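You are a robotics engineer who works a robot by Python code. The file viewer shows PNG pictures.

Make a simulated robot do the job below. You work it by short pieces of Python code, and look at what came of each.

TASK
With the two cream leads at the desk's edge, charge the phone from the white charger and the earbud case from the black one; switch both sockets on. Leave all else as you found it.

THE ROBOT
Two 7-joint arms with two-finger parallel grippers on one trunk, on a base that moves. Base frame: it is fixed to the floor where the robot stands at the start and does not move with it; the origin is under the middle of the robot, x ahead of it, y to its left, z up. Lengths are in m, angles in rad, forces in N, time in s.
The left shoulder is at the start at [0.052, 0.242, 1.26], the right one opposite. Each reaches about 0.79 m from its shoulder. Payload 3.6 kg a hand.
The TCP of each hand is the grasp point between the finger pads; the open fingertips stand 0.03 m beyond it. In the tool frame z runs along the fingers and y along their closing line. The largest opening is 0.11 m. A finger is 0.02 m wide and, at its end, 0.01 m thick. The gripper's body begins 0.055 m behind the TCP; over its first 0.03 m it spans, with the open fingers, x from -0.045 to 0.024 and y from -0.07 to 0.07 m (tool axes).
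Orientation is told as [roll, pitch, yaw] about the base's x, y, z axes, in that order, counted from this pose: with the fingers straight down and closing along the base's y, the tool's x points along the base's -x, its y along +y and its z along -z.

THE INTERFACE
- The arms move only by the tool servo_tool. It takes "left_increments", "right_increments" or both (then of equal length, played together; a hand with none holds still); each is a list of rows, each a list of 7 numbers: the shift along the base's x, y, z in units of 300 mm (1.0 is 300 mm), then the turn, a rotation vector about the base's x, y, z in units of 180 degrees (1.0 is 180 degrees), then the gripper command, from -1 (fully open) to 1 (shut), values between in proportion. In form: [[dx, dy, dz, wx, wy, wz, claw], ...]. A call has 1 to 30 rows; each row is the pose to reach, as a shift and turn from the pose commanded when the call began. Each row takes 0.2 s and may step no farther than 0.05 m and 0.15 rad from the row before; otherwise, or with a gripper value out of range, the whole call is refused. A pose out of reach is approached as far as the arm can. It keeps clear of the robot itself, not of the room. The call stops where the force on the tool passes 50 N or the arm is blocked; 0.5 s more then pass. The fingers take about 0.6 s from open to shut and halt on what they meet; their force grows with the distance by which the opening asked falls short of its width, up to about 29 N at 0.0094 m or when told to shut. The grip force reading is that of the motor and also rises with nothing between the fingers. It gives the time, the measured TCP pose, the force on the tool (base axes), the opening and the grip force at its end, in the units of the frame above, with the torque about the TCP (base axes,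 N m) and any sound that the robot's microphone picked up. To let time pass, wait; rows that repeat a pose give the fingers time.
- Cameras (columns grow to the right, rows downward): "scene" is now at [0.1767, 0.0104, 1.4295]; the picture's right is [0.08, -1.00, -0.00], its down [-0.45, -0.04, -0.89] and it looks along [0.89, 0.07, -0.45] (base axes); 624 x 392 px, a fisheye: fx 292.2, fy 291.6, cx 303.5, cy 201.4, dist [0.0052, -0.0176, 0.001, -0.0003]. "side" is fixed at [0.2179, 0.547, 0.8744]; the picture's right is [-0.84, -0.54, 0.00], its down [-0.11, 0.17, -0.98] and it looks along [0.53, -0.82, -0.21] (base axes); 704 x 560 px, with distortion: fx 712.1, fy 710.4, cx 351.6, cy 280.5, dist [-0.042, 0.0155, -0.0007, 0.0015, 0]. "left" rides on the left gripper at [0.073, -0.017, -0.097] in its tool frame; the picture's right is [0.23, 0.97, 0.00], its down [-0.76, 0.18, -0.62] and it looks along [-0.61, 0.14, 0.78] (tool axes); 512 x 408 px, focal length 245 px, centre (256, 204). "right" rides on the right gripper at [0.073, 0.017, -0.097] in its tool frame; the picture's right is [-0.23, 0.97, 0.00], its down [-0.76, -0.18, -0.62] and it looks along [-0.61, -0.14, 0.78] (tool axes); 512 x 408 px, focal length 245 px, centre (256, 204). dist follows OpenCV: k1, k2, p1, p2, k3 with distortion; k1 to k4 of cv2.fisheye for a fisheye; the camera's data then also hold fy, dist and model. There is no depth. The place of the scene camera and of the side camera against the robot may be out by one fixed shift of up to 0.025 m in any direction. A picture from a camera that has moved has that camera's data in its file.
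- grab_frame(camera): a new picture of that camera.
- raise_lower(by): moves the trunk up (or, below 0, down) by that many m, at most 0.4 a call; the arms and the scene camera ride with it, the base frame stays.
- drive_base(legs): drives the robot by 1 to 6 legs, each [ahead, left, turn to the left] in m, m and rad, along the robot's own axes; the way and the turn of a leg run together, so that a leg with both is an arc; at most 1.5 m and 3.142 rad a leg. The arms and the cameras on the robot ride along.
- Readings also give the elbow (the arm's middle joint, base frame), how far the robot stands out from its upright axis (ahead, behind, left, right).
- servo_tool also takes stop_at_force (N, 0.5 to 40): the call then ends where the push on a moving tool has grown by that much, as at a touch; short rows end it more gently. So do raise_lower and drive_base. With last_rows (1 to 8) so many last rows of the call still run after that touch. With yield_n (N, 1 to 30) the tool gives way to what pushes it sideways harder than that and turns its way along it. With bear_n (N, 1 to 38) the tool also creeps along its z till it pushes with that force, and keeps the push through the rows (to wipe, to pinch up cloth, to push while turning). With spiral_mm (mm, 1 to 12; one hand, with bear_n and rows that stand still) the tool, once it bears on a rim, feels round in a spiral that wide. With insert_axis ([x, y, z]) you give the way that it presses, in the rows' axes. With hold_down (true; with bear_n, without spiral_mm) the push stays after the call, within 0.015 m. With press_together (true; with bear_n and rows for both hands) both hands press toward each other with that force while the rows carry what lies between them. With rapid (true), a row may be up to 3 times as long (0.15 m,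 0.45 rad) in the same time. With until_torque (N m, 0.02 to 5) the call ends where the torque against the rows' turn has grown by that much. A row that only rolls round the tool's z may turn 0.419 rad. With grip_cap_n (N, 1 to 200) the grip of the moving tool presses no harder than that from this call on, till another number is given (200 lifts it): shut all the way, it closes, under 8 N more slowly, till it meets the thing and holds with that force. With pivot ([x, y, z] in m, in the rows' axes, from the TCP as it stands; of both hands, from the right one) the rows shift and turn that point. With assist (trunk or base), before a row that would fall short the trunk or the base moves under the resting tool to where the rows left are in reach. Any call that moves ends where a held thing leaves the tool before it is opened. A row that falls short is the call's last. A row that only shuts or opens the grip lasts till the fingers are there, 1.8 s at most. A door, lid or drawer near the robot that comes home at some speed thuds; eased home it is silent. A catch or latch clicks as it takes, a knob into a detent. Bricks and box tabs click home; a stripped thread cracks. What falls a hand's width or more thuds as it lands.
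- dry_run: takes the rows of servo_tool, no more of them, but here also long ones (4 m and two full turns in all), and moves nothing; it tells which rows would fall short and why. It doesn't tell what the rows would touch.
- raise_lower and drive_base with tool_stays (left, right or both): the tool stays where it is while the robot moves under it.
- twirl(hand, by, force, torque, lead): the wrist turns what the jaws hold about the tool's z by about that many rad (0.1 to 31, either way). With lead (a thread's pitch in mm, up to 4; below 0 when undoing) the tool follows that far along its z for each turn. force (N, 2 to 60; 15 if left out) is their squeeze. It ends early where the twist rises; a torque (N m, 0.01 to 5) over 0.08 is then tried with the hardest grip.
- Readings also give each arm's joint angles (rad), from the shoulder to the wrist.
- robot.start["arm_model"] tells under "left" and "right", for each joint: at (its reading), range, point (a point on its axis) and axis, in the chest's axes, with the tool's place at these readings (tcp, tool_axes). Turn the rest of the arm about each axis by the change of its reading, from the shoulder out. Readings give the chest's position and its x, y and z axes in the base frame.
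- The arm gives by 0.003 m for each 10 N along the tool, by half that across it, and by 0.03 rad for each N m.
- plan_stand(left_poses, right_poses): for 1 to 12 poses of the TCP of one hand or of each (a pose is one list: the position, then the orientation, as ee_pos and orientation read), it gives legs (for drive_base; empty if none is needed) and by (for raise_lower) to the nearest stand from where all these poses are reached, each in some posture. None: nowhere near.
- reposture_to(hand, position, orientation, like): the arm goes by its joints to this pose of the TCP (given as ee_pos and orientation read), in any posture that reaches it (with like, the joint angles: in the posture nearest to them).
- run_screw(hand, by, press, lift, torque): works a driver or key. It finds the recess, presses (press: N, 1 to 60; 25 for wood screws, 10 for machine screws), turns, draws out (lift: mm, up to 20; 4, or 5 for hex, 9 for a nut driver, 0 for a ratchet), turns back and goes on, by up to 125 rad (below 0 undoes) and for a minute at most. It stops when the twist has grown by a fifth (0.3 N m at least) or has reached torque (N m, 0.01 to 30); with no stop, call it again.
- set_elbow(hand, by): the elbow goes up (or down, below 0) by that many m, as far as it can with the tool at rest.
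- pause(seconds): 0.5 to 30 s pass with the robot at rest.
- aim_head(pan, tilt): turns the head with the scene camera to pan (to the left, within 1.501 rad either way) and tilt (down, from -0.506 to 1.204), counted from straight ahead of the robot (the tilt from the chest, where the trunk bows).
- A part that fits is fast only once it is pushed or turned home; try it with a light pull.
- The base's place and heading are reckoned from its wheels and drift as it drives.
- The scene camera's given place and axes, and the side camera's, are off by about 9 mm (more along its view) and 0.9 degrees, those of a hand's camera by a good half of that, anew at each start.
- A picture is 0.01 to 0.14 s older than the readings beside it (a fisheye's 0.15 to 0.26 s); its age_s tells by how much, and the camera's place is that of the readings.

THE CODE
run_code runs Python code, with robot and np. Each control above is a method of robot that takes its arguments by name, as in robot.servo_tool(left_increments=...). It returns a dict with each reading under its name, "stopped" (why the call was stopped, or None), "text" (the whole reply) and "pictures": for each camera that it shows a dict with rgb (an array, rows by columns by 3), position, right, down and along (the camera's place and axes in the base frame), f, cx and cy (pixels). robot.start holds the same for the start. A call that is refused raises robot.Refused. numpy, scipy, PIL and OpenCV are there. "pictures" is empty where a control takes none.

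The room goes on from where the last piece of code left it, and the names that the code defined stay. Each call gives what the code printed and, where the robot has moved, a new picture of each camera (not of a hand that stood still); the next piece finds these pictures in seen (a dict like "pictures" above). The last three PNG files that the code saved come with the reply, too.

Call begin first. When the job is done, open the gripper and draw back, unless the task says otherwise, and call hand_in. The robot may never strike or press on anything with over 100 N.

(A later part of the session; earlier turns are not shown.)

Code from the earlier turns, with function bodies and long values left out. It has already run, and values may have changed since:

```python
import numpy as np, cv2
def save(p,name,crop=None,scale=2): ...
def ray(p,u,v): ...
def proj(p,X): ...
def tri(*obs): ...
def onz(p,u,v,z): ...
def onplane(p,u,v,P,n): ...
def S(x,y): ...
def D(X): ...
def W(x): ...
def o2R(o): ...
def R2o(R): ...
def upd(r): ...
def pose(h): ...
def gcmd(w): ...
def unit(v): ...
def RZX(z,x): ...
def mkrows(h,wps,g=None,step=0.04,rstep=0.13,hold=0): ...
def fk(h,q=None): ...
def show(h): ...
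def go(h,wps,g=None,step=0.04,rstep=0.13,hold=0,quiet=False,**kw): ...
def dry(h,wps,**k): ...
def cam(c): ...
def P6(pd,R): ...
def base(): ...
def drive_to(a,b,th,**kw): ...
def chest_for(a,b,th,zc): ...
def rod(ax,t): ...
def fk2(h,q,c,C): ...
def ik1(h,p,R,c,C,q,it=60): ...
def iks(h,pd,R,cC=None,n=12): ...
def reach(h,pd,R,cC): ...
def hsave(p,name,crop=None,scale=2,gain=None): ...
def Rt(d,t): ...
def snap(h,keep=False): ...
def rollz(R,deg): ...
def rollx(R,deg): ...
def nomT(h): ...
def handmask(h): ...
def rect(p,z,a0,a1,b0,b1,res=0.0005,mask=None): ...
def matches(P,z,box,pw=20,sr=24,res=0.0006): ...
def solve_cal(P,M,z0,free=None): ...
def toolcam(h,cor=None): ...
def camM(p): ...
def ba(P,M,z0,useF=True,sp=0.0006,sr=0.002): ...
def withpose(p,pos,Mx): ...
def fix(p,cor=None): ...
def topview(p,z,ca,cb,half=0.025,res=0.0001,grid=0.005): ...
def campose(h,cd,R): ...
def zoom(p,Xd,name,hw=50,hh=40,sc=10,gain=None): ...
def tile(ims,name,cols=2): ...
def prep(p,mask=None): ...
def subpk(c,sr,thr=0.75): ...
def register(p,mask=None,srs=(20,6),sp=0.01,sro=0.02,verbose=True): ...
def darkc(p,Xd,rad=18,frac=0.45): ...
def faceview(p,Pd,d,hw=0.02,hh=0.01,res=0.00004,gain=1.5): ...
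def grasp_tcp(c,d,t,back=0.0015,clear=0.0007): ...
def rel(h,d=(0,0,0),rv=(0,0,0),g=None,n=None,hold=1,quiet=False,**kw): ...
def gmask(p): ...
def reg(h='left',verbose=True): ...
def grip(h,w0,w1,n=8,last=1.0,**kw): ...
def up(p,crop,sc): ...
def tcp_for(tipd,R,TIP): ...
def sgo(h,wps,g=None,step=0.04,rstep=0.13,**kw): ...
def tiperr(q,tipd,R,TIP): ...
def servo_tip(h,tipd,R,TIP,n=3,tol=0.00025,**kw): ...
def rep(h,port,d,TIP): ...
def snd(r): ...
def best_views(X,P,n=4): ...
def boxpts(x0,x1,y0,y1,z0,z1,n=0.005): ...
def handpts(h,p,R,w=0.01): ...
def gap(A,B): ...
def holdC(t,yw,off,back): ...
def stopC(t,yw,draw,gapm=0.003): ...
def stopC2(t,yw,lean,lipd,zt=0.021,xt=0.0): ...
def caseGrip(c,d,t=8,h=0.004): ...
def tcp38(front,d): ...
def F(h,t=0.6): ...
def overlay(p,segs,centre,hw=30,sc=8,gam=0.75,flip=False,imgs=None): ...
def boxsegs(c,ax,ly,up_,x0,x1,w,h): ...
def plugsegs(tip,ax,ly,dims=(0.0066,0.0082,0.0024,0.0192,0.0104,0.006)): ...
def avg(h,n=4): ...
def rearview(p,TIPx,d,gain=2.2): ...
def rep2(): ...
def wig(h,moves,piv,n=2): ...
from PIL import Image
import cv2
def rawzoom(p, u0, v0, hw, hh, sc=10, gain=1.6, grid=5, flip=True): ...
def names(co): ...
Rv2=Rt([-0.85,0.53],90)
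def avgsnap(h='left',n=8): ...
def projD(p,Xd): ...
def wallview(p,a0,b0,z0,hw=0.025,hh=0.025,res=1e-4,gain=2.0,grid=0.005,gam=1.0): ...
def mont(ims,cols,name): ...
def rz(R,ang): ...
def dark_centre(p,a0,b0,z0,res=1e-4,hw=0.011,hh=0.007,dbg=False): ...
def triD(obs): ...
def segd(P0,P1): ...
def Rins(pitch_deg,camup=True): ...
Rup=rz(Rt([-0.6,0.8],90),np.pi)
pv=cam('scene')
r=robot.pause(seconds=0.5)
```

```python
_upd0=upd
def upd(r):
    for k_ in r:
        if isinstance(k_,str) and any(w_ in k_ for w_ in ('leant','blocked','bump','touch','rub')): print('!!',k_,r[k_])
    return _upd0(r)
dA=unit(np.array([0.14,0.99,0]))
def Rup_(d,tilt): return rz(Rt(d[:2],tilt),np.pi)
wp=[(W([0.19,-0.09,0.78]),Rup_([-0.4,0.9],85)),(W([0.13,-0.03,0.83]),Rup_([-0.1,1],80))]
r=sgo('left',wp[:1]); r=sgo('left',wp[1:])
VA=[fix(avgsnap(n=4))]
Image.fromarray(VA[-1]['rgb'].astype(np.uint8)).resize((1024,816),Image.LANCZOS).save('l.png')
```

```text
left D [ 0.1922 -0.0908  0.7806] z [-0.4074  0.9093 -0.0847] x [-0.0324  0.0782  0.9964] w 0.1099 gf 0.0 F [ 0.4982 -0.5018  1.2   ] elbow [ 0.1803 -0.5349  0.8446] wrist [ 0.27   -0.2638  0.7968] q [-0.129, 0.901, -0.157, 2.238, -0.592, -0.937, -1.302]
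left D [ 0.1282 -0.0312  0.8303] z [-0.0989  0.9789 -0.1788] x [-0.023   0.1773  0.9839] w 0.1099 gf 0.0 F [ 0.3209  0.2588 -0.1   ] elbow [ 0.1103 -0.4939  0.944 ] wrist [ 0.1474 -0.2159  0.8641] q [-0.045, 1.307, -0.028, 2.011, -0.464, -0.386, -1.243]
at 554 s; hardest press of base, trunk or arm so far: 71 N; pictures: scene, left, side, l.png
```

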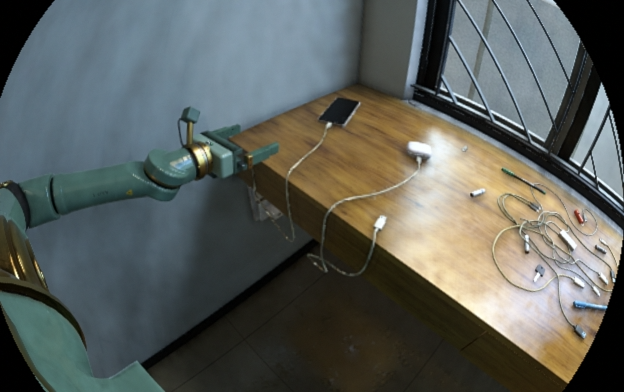

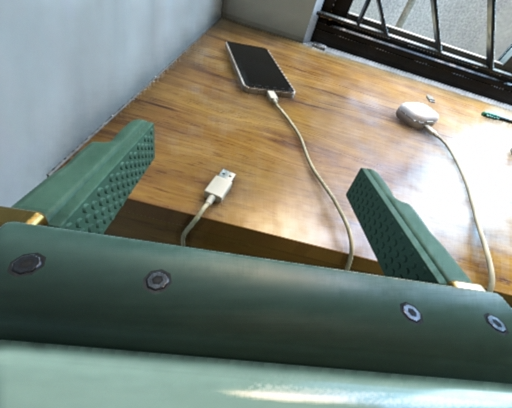

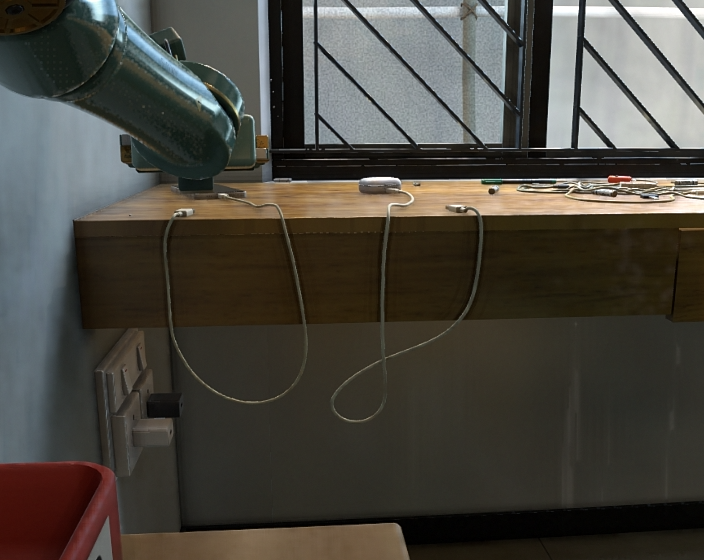

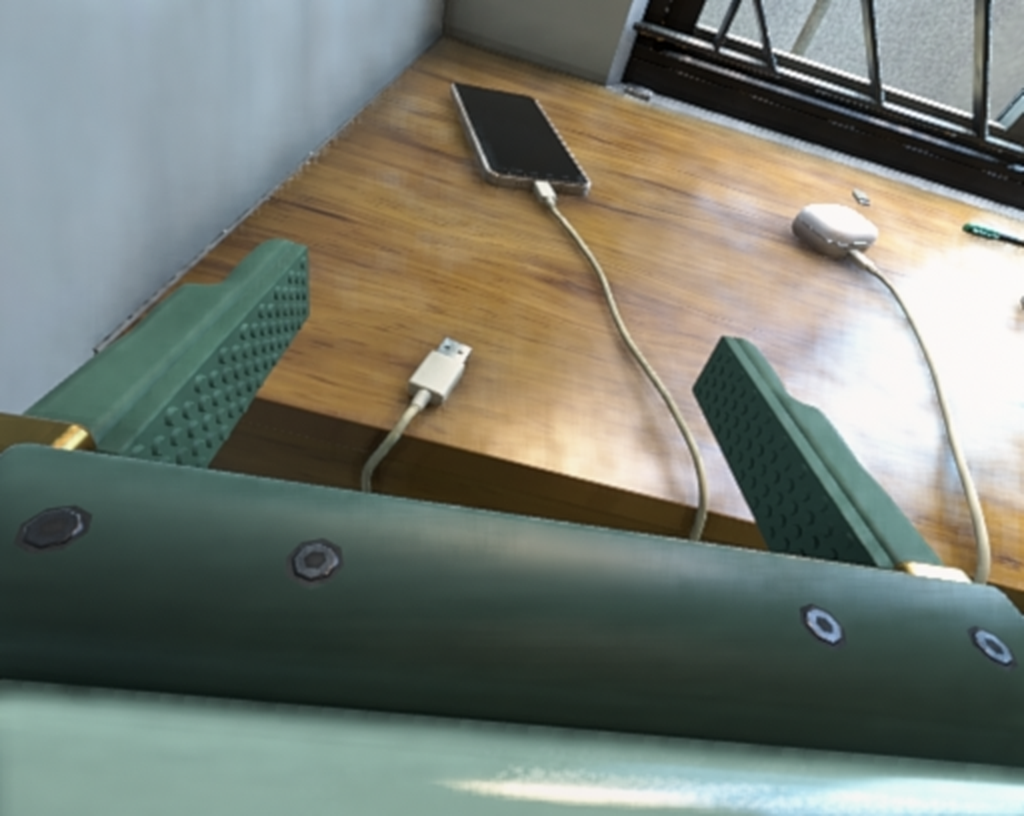

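```python
r=robot.set_elbow(hand='left',by=-0.13); upd(r); show('left')
VA.append(fix(avgsnap(n=6)))
def flatview(p,z0,a0,b0,hw=0.03,hh=0.03,res=1e-4,gain=1.0,grid=0.005):
    As=np.arange(-hw,hw,res)+res/2+a0; bs=b0-(np.arange(-hh,hh,res)+res/2)
    Am,Bm=np.meshgrid(As,bs); X=np.stack([Am,Bm,np.full_like(Am,z0)],-1)
    uv=projD(p,X).astype(np.float32)
    im=cv2.remap(p['rgb'].astype(np.float32),uv[...,0],uv[...,1],cv2.INTER_CUBIC)
    im=np.clip(im*gain,0,255).astype(np.uint8)
    for k in range(int(np.ceil((a0-hw)/grid)),int((a0+hw)/grid)+1):
        xx=int((k*grid-a0+hw)/res); cv2.line(im,(xx,0),(xx,8),(0,0,255),1)
        if k%2==0: cv2.putText(im,'%d'%round(k*grid*1000),(xx-10,20),0,0.4,(0,0,255),1)
    for k in range(int(np.ceil((b0-hh)/grid)),int((b0+hh)/grid)+1):
        yy=int((b0+hh-k*grid)/res); cv2.line(im,(0,yy),(8,yy),(0,0,255),1)
        if k%2==0: cv2.putText(im,'%d'%round(k*grid*1000),(10,yy+4),0,0.4,(0,0,255),1)
    return im
mont([flatview(VA[-1],0.767,0.107,0.035,hh=0.035)],1,'m.png')
try:
    rg=reg('left'); print({k_:v_ for k_,v_ in rg.items() if k_ in('tcp','cc','score')} if isinstance(rg,dict) else rg)
except Exception as e: print('reg',e)
```

```text
left D [ 0.1281 -0.0312  0.8307] z [-0.1     0.9792 -0.1768] x [-0.0221  0.1755  0.9842] w 0.1099 gf 0.1 F [0.1224 0.6596 0.    ] elbow [ 0.1852 -0.5002  0.8173] wrist [ 0.1476 -0.2159  0.8646] q [0.065, 0.806, 0.243, 2.011, 0.845, -0.464, -2.89]
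reg n 53 px 0.08 dTCP mm [ 1.89  4.3  -0.44] drot mrad [ 2.1 -1.6 -1.2]
{'tcp': array([ 0.7615, -0.0093,  0.8304])}
at 556 s; hardest press of base, trunk or arm so far: 71 N; pictures: scene, side, m.png
```

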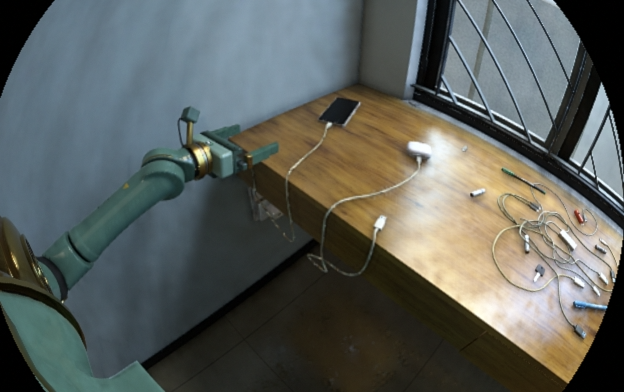

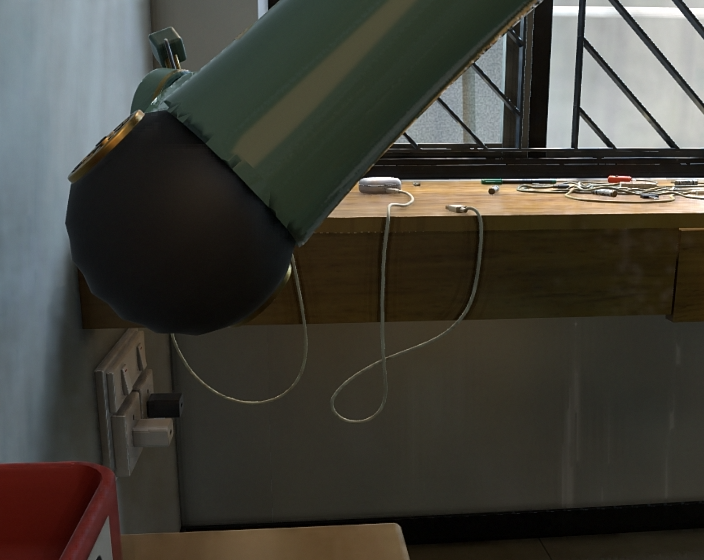

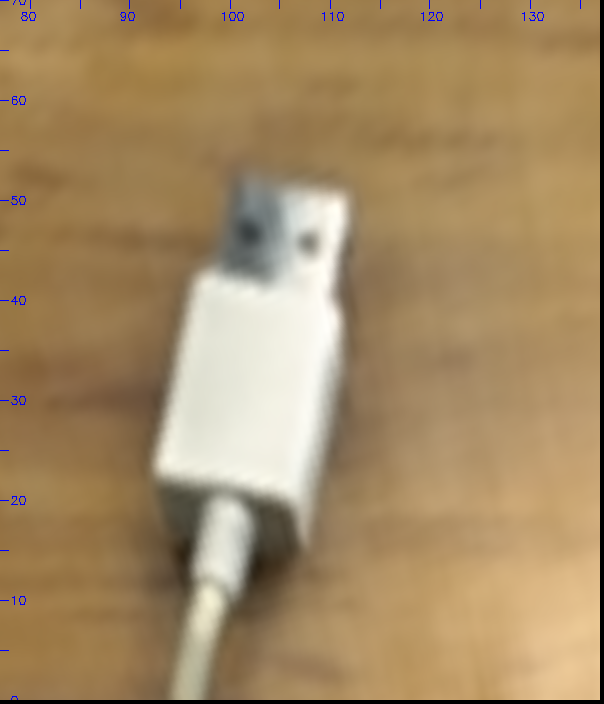

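```python
cA=np.array([0.102,0.0315,0.0]); dA=unit(np.array([0.17,0.985,0]))
RgA=Rup_(dA,82)
TA=cA-0.0225*dA+np.array([0,0,0.7745])
r=sgo('left',[(W(TA+[0,0,0.022]),RgA)],g=gcmd(0.04),hold=3)
VA.append(fix(avgsnap(n=6)))
mont([flatview(VA[-1],0.7678,0.103,0.035,hh=0.035)],1,'m.png')
```

```text
left D [0.0997 0.0122 0.7963] z [ 0.1703  0.9756 -0.1383] x [0.0253 0.136  0.9904] w 0.0404 gf 0.0 F [ 0.1011  0.2996 -0.2   ] elbow [ 0.1052 -0.433   0.943 ] wrist [ 0.0673 -0.1746  0.8234] q [0.672, 1.309, -0.78, 1.557, 0.56, 0.382, -2.642]
at 557 s; hardest press of base, trunk or arm so far: 71 N; pictures: scene, left, side, m.png
```

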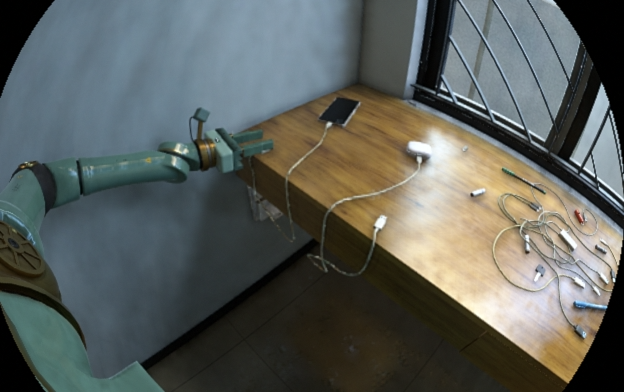

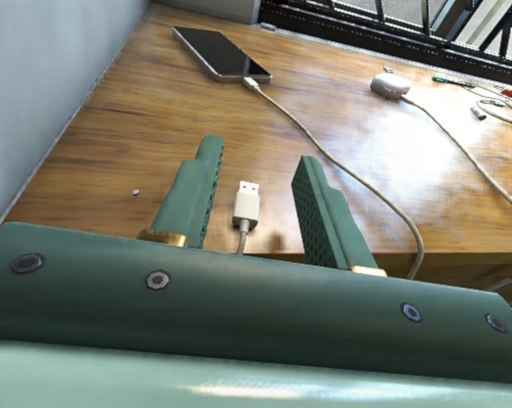

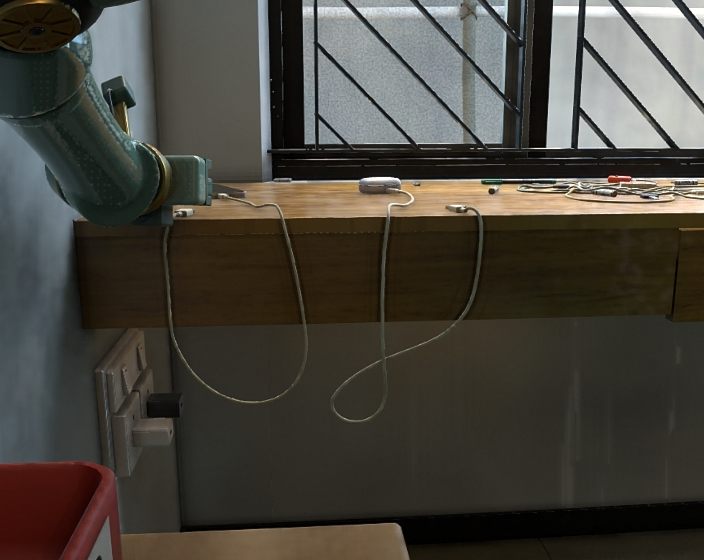

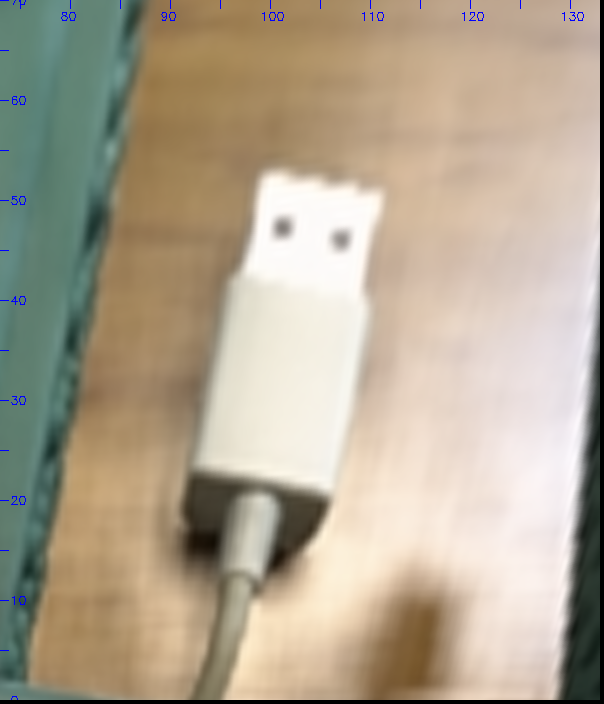

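```python
cA=np.array([0.1010,0.0314,0.0]); dA=unit(np.array([0.18,0.984,0]))
TA=cA-0.0225*dA+np.array([0,0,0.7745])
cur=D(pose('left')[0])
r=rel('left',d=(TA[0]-cur[0],TA[1]-cur[1],-0.014),n=3,hold=2)
cur=D(pose('left')[0])
r=rel('left',d=(TA[0]-cur[0],TA[1]-cur[1],0.7715-cur[2]),n=8,hold=0,stop_at_force=2.5); print(r['stopped'])
print(F('left'))
VA.append(fix(avgsnap(n=6)))
mont([flatview(VA[-1],0.767,0.103,0.03,hw=0.04,hh=0.035)],1,'m.png')
```

```text
left D [0.0958 0.008  0.7814] z [ 0.1703  0.9756 -0.1383] x [0.0253 0.136  0.9904] w 0.0404 gf 0.0 F [ 0.2588 -0.3209  0.5   ] elbow [ 0.1039 -0.4346  0.9364] wrist [ 0.0648 -0.1781  0.8088] q [0.653, 1.288, -0.784, 1.522, 0.539, 0.419, -2.656]
STOPPED stopped in row 8 (left hand): the force on the tool changed by as much as was asked; the commanded pose now lies on the row's line, as far along as the tool got
left D [0.0964 0.0095 0.7743] z [ 0.1714  0.9757 -0.1364] x [0.0241 0.1342 0.9907] w 0.0404 gf 0.1 F [ 0.4769 -0.8617  2.3   ] elbow [ 0.1074 -0.4323  0.9307] wrist [ 0.0649 -0.1765  0.801 ] q [0.658, 1.265, -0.791, 1.496, 0.517, 0.433, -2.656]
stopped in row 8 (left hand): the force on the tool changed by as much as was asked; the commanded pose now lies on the row's line, as far along as the tool got
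[ 0.3776 -0.6614  1.5   ]
at 561 s; hardest press of base, trunk or arm so far: 71 N; pictures: scene, left, side, m.png
```

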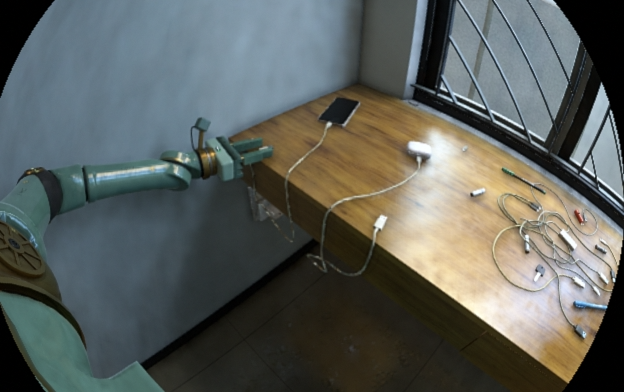

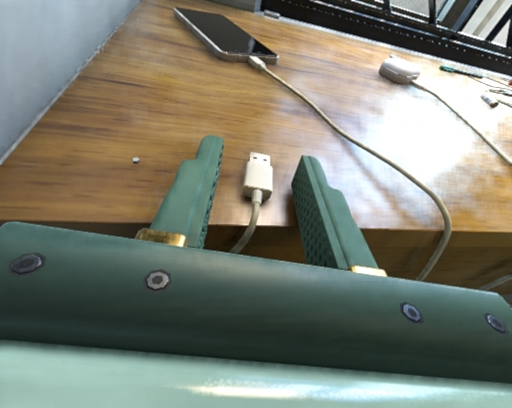

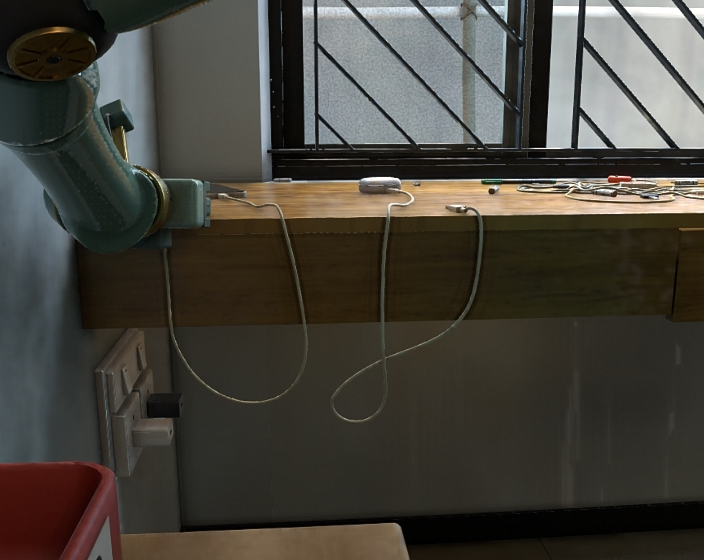

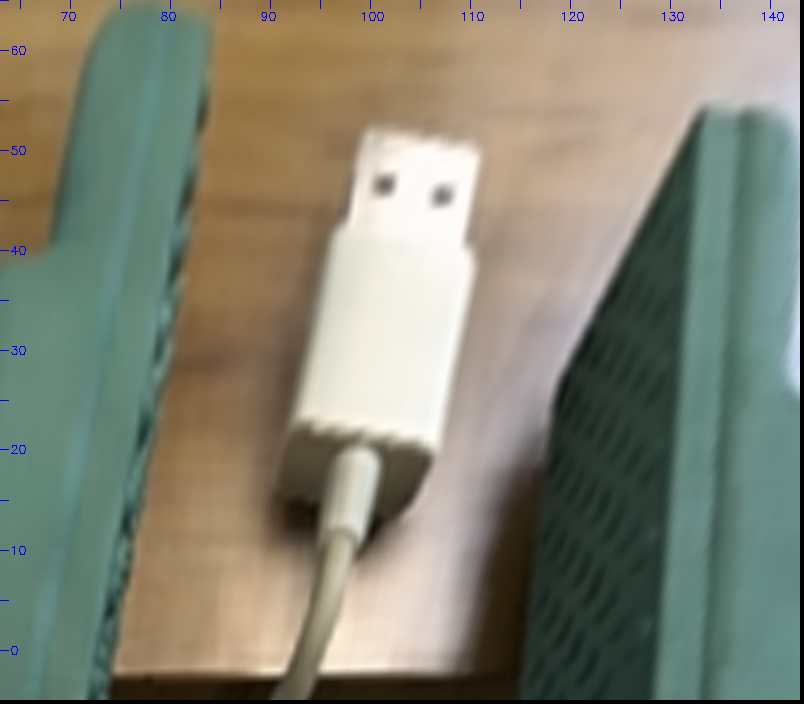

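```python
r=rel('left',d=(0,0,0.0008),n=1,hold=2)
print(F('left'))
r=grip('left',0.04,0.012,n=12,last=1.0)
print(F('left')); show('left')
VA.append(fix(avgsnap(n=6)))
mont([flatview(VA[-1],0.767,0.103,0.03,hw=0.04,hh=0.035)],1,'m.png')
```

```text
left D [0.0969 0.0092 0.7744] z [ 0.1693  0.9759 -0.1374] x [0.0247 0.1351 0.9905] w 0.0404 gf 0.1 F [0.4202 0.0585 0.3   ] elbow [ 0.1053 -0.4319  0.9309] wrist [ 0.0651 -0.1776  0.8019] q [0.649, 1.271, -0.784, 1.504, 0.525, 0.428, -2.66]
[-0.9202 -0.0567  1.4   ]
left D [0.0968 0.0097 0.7748] z [ 0.1704  0.9755 -0.1393] x [0.024  0.1373 0.9902] w 0.014 gf 27.9 F [-0.3617 -0.4787  2.1   ] elbow [ 0.105  -0.4321  0.9308] wrist [ 0.0649 -0.1772  0.8028] q [0.654, 1.271, -0.787, 1.503, 0.52, 0.426, -2.651]
[ 1.1968 -0.9043  2.    ]
left D [0.0969 0.0098 0.7748] z [ 0.1684  0.9758 -0.1393] x [0.024  0.1373 0.9902] w 0.014 gf 27.8 F [ 1.1968 -0.9043  2.    ] elbow [ 0.105  -0.4321  0.9308] wrist [ 0.0656 -0.1769  0.8023] q [0.654, 1.269, -0.787, 1.503, 0.52, 0.426, -2.651]
at 567 s; hardest press of base, trunk or arm so far: 71 N; pictures: scene, left, side, m.png
```

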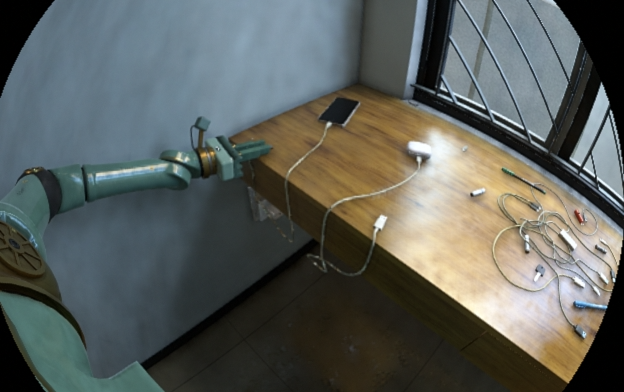

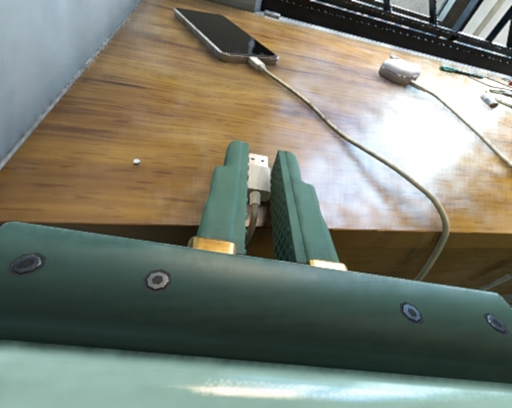

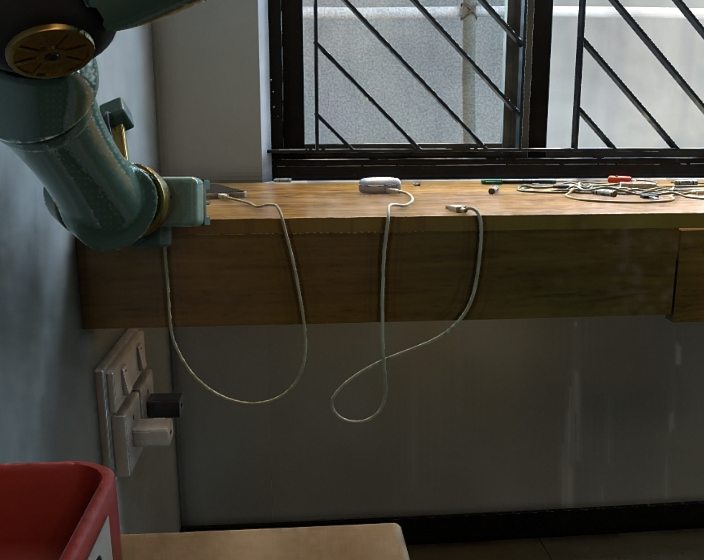

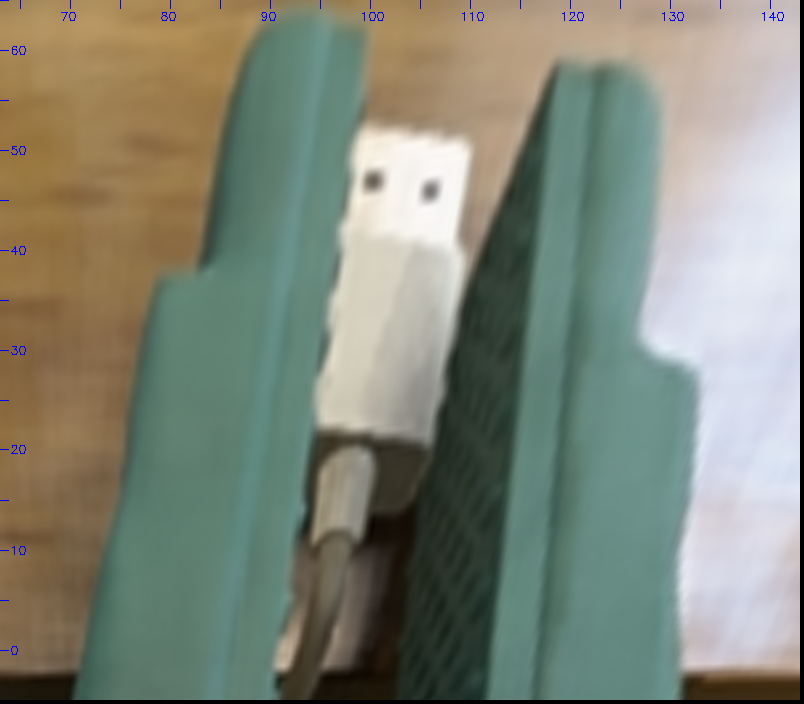

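```python
pA0=VA[-1]
tp_,tR_=np.array(pA0['tp']),np.array(pA0['tR'])
TIPA=tR_.T@(W([0.1042,0.0534,0.7635])-tp_)
upT=tR_.T@np.array([0,0,1.]); axT=np.cross([0,1,0],upT); axT=unit(axT*np.sign(axT[2]))
print('tip in tool',TIPA,'plug axis',axT,'plug up',upT)
r=rel('left',d=(0.0,0.0,0.02),n=4,hold=1)
r=sgo('left',[(W([0.14,-0.06,0.83]),Rup_([0.17,0.985],85))],step=0.02)
pA1=fix(avgsnap(n=6))
mont([rawzoom(pA0,258,180,35,45,sc=8,gain=1,flip=False),rawzoom(pA1,258,180,35,45,sc=8,gain=1,flip=False)],2,'m.png')
print(D(cam('scene')['position']))
```

```text
tip in tool [-0.005  -0.0002  0.0453] plug axis [ 0.1393 -0.      0.9902] plug up [ 0.9902 -0.0003 -0.1393]
left D [0.098  0.0105 0.7938] z [ 0.1684  0.9758 -0.1393] x [0.024  0.1373 0.9902] w 0.014 gf 27.6 F [ 0.3758 -1.1614 -0.5   ] elbow [ 0.1011 -0.4336  0.944 ] wrist [ 0.0646 -0.1764  0.8218] q [0.661, 1.309, -0.771, 1.548, 0.536, 0.391, -2.62]
left D [ 0.1395 -0.0616  0.8315] z [ 0.1723  0.9812 -0.0867] x [0.016  0.0852 0.9962] w 0.014 gf 27.8 F [-0.3404 -0.1188 -0.8   ] elbow [ 0.1101 -0.5161  0.9629] wrist [ 0.1055 -0.2479  0.8489] q [-0.419, 1.328, 0.271, 1.922, 0.838, 0.346, -2.958]
[ 0.5571 -0.2792  1.1604]
at 570 s; hardest press of base, trunk or arm so far: 71 N; pictures: scene, left, side, m.png
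```

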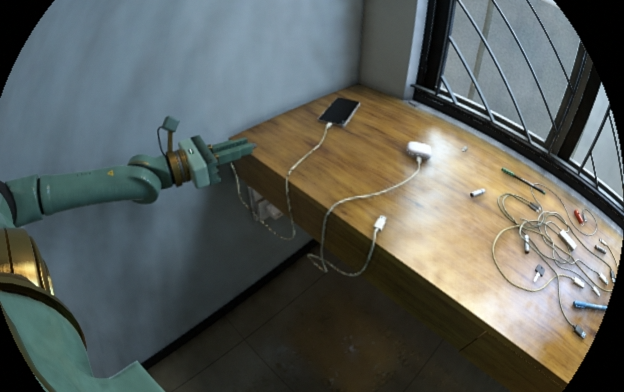

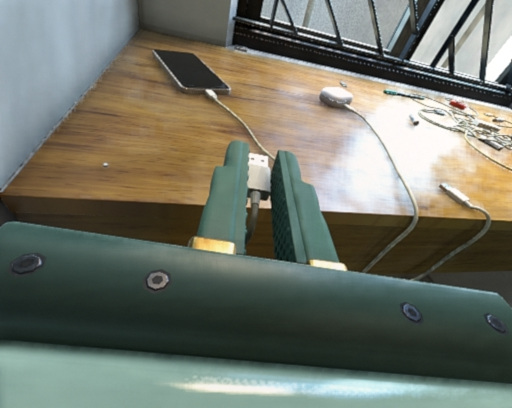

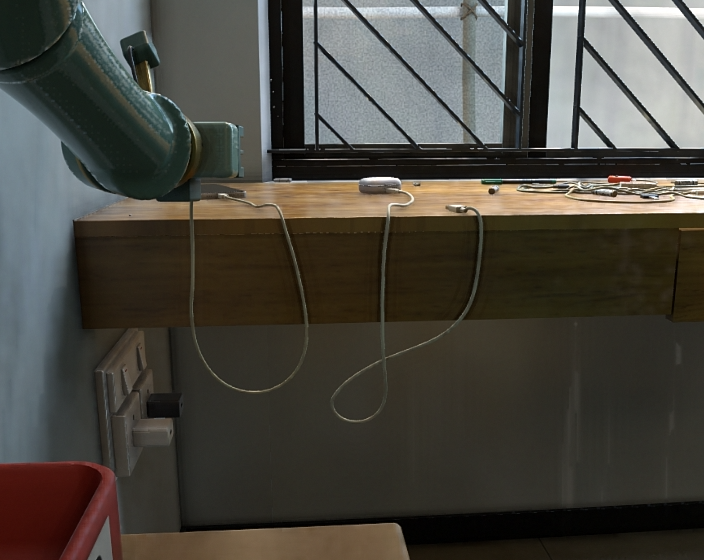

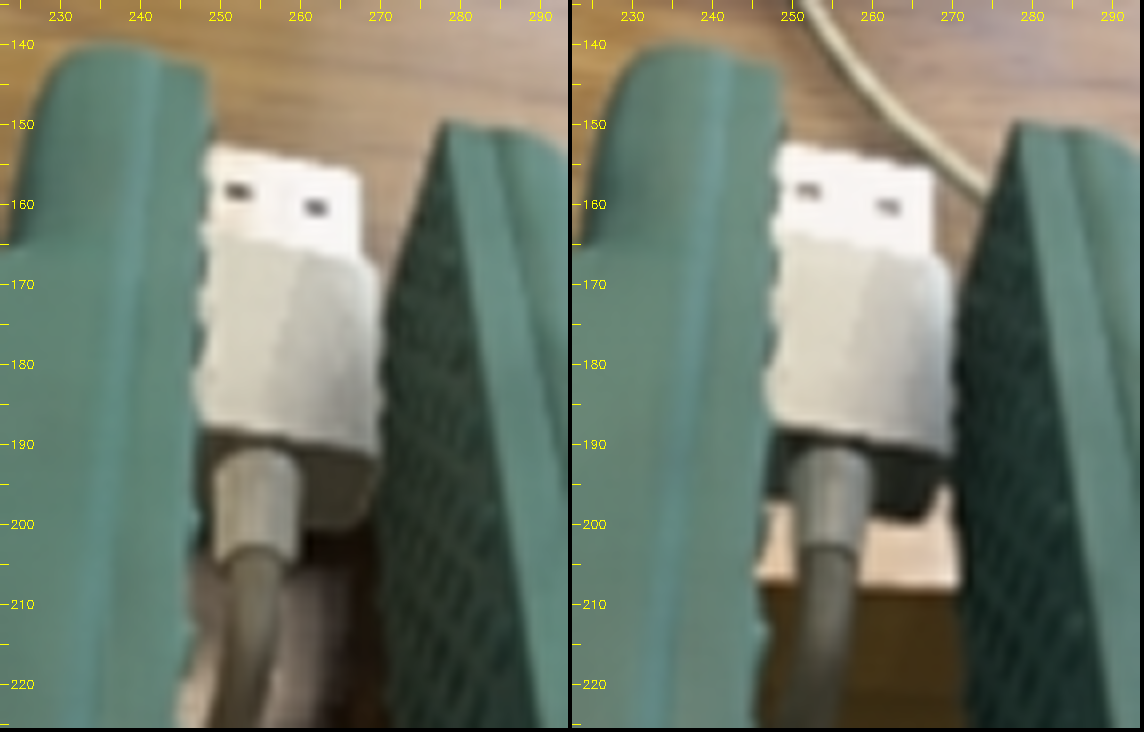

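```python
def Rdir(z,xhint=(0,0,1)):
    z=unit(np.array(z,float)); xh=np.array(xhint,float); return RZX(z,unit(xh-z*(xh@z)))
wp=[(W([0.25,-0.05,0.90]),Rdir([0.65,0.75,0.1])),(W([0.34,-0.10,0.98]),Rdir([0.92,0.25,0.3])),(W([0.39,-0.15,1.03]),Rdir([0.88,-0.25,0.38]))]
for i in range(3): print(dry('left',wp[:i+1])['text'] if False else '',end='')
_=dry('left',wp)
```

```text
every row is in reach
at 570 s; hardest press of base, trunk or arm so far: 71 N; pictures: scene, side
```

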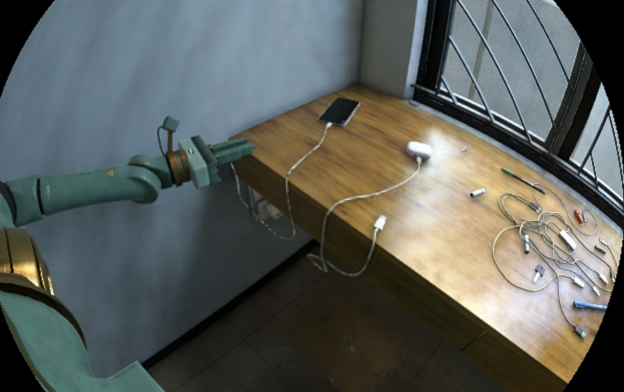

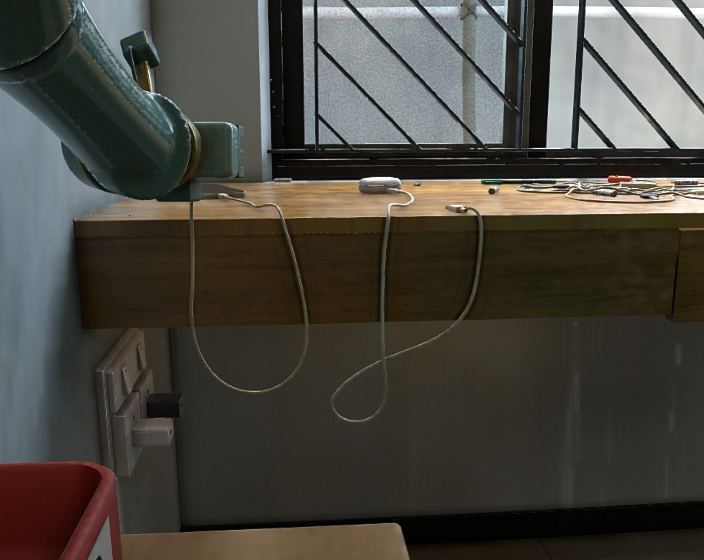

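```python
r=sgo('left',wp[:1],step=0.025,rstep=0.09)
r=sgo('left',wp[1:2],step=0.025,rstep=0.09)
pv=cam('scene'); Image.fromarray(pv['rgb']).resize((1248,784),Image.LANCZOS).save('s.png')
```

```text
left D [ 0.2484 -0.0511  0.9001] z [0.6534 0.7508 0.0965] x [-0.0592 -0.0764  0.9953] w 0.014 gf 27.9 F [ 0.1632  0.8794 -0.1   ] elbow [ 0.0967 -0.4658  0.9713] wrist [ 0.1243 -0.1935  0.8823] q [0.204, 1.424, -0.253, 1.93, 0.136, 0.745, -2.428]
left D [ 0.3396 -0.1003  0.981 ] z [0.9216 0.2473 0.2991] x [-0.2907 -0.0707  0.9542] w 0.014 gf 27.7 F [ 0.2606  0.1791 -0.3   ] elbow [ 0.1047 -0.4328  0.9312] wrist [ 0.1648 -0.1463  0.9246] q [0.62, 1.253, -0.436, 1.972, -0.307, 1.213, -2.077]
at 574 s; hardest press of base, trunk or arm so far: 71 N; pictures: scene, left, side, s.png
```

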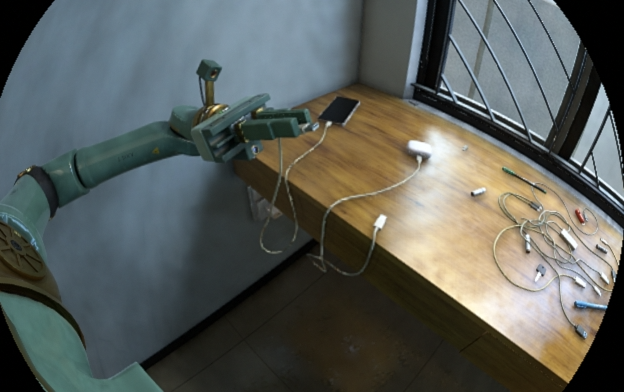

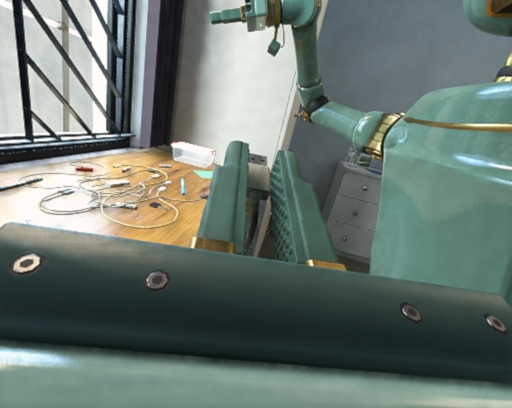

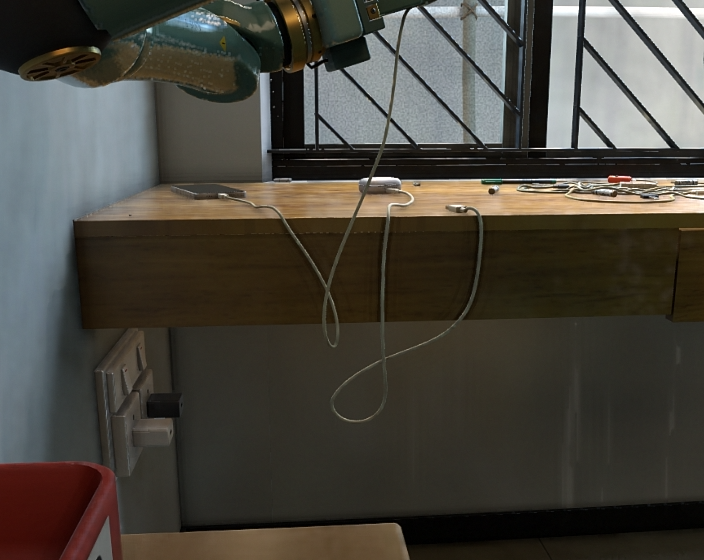

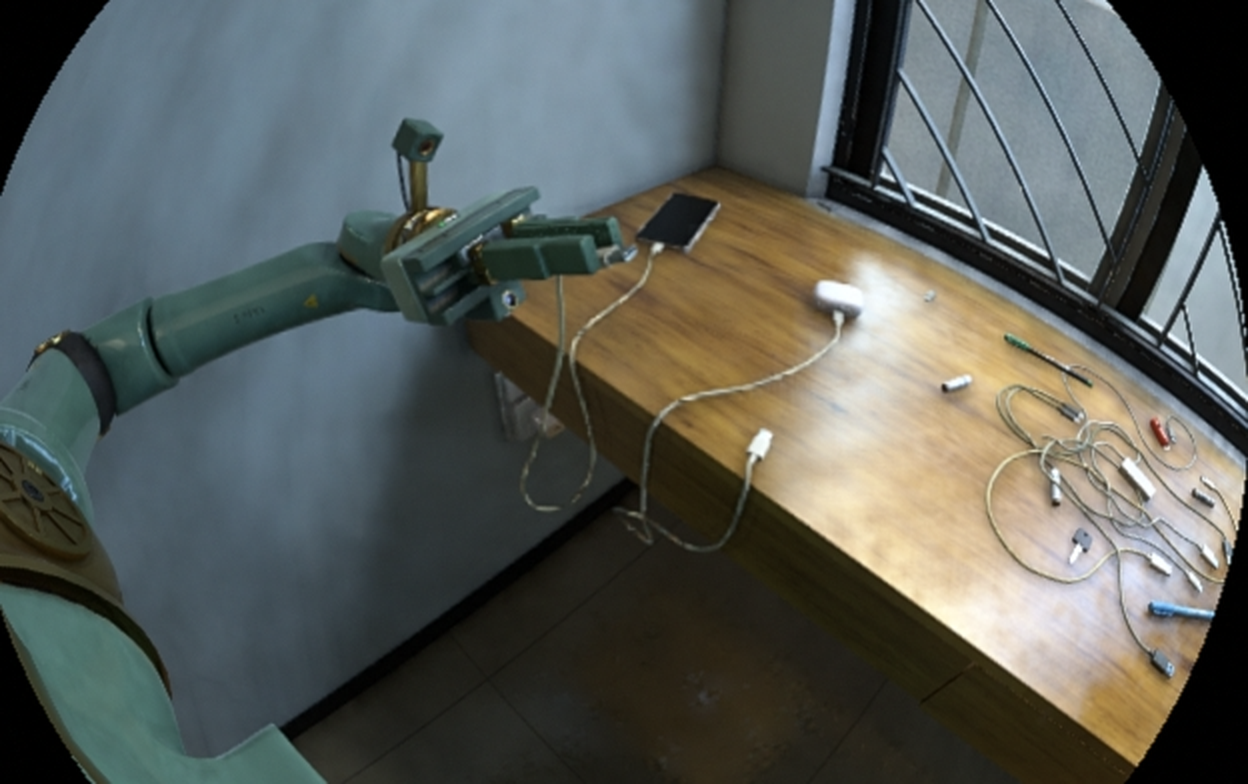

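```python
r=sgo('left',[(W([0.41,-0.165,1.045]),Rdir([0.85,-0.35,0.40]))],step=0.025,rstep=0.09)
def avgcam(c,n=8):
    ps_=[cam(c) for _ in range(n)]; q=dict(ps_[-1]); q['rgb']=np.mean([z_['rgb'].astype(np.float32) for z_ in ps_],0); return q
pv=avgcam('scene')
tp_,tR_=pose('left'); uv=proj(pv,tp_+tR_@TIPA); print(uv, np.linalg.norm(tp_+tR_@TIPA-pv['position']))
Image.fromarray(rawzoom(pv,uv[0],uv[1],50,40,sc=12,gain=1.8,flip=False)).save('m.png')
```

```text
left D [ 0.4111 -0.1628  1.0422] z [ 0.847  -0.3457  0.4039] x [-0.3764  0.1466  0.9148] w 0.014 gf 28.3 F [-0.7411 -0.3173  1.    ] elbow [ 0.1308 -0.355   0.8922] wrist [ 0.2479 -0.0987  0.9666] q [0.946, 0.984, -0.6, 2.028, -0.483, 1.578, -1.826]
[301.9523 147.3632] 0.17702337275789432
at 577 s; hardest press of base, trunk or arm so far: 71 N; pictures: scene, left, side, m.png
```

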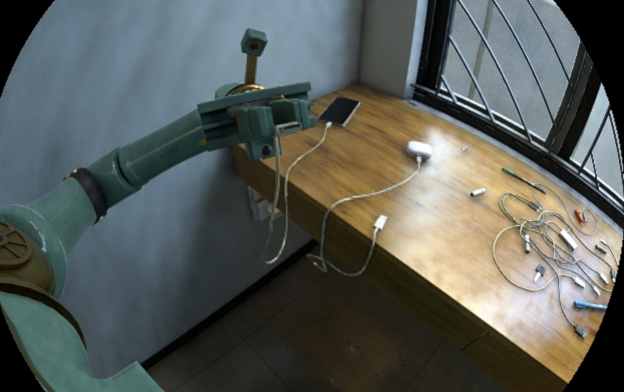

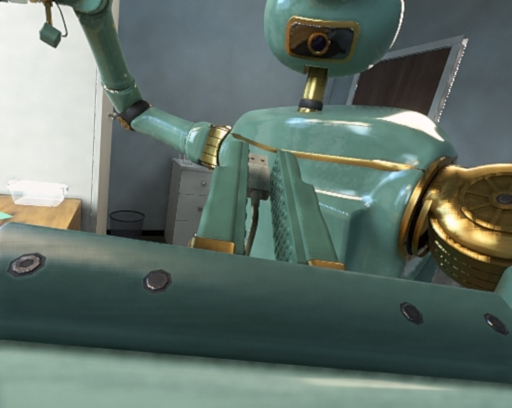

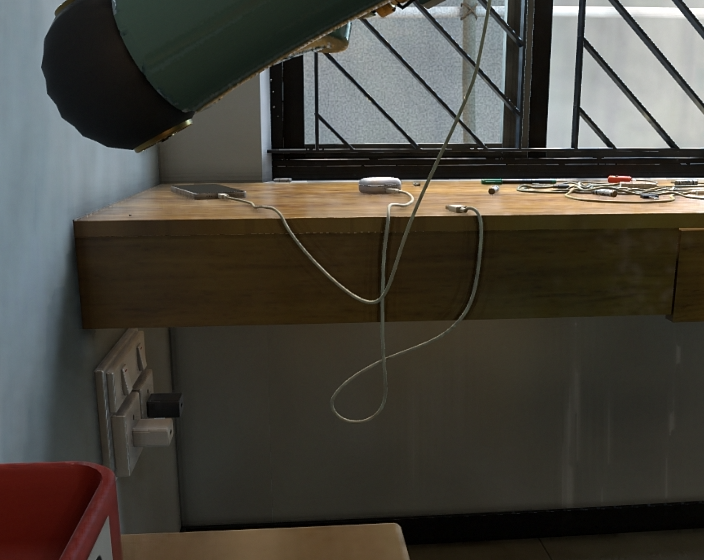

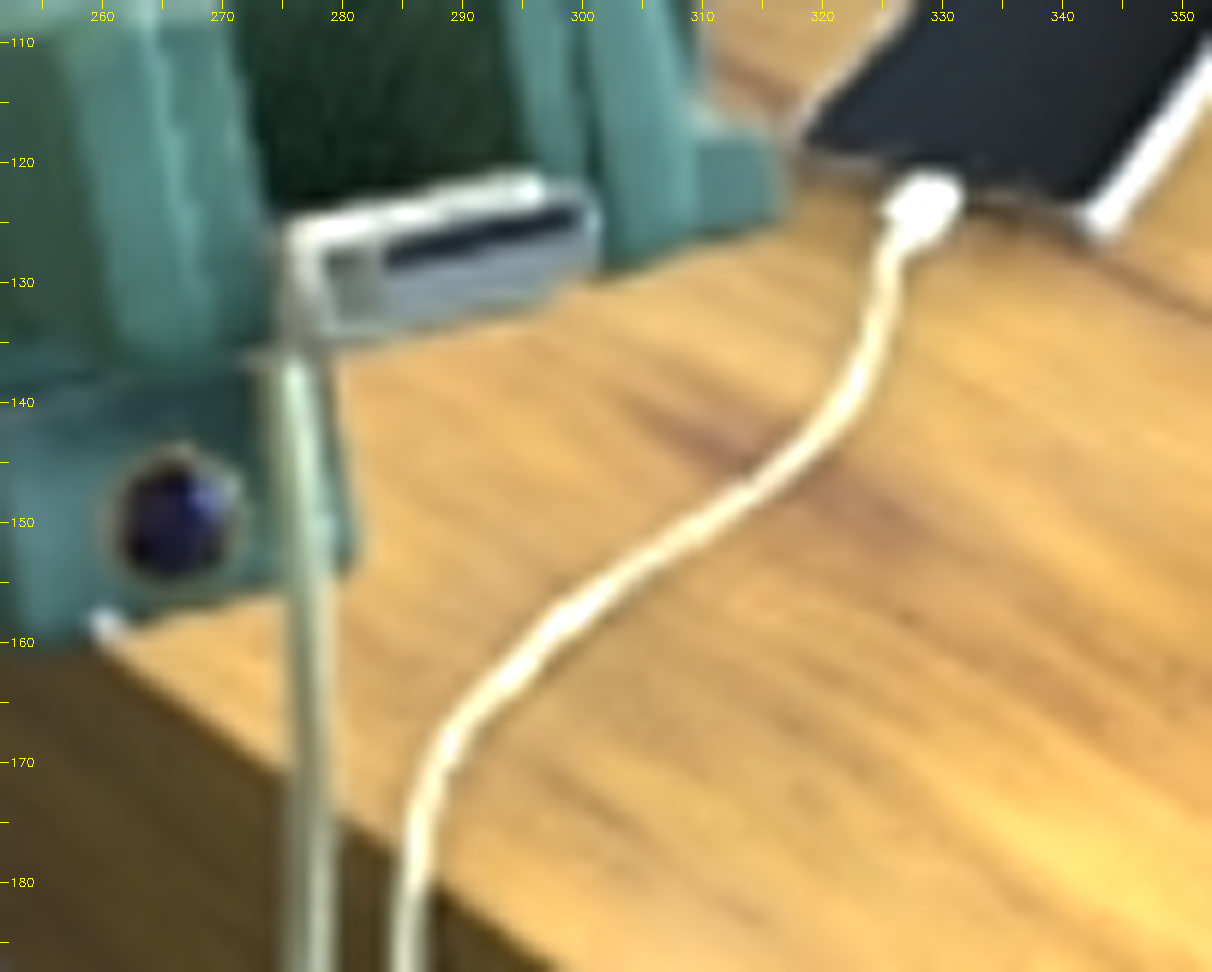

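```python
Pf=W([0.31,-0.11,0.93]); Rf=Rdir([0.8,0.6,0.0])
r=sgo('left',[(W([0.34,-0.11,0.98]),Rdir([0.92,0.25,0.3])),(Pf,Rf)],step=0.025,rstep=0.09)
r=sgo('left',[(Pf,rz(Rf,-a_)) for a_ in (1.0,2.0,np.pi)],rstep=0.13)
pv=avgcam('scene')
tp_,tR_=pose('left'); uv=proj(pv,tp_+tR_@TIPA)
Image.fromarray(rawzoom(pv,uv[0]-20,uv[1]-10,60,50,sc=10,gain=1.3,flip=False)).save('m.png')
```

```text
left D [ 0.31   -0.1124  0.9324] z [ 0.8016  0.5979 -0.0001] x [-0.0034  0.0047  1.    ] w 0.014 gf 28.3 F [ 0.0018  0.5    -0.4   ] elbow [ 0.0985 -0.4655  1.0777] wrist [ 0.1579 -0.2254  0.932 ] q [0.337, 1.775, -0.522, 2.173, 0.328, 0.874, -2.625]
left D [ 0.3111 -0.1079  0.9286] z [0.8025 0.5966 0.0038] x [ 0.0028  0.0025 -1.    ] w 0.014 gf 27.9 F [-1.2588  0.3245  0.4   ] elbow [ 0.1447 -0.3471  1.1832] wrist [ 0.1564 -0.2231  0.9293] q [-0.227, 2.309, -0.361, 2.162, 0.709, 1.452, -0.168]
at 587 s; hardest press of base, trunk or arm so far: 71 N; pictures: scene, left, side, m.png
```

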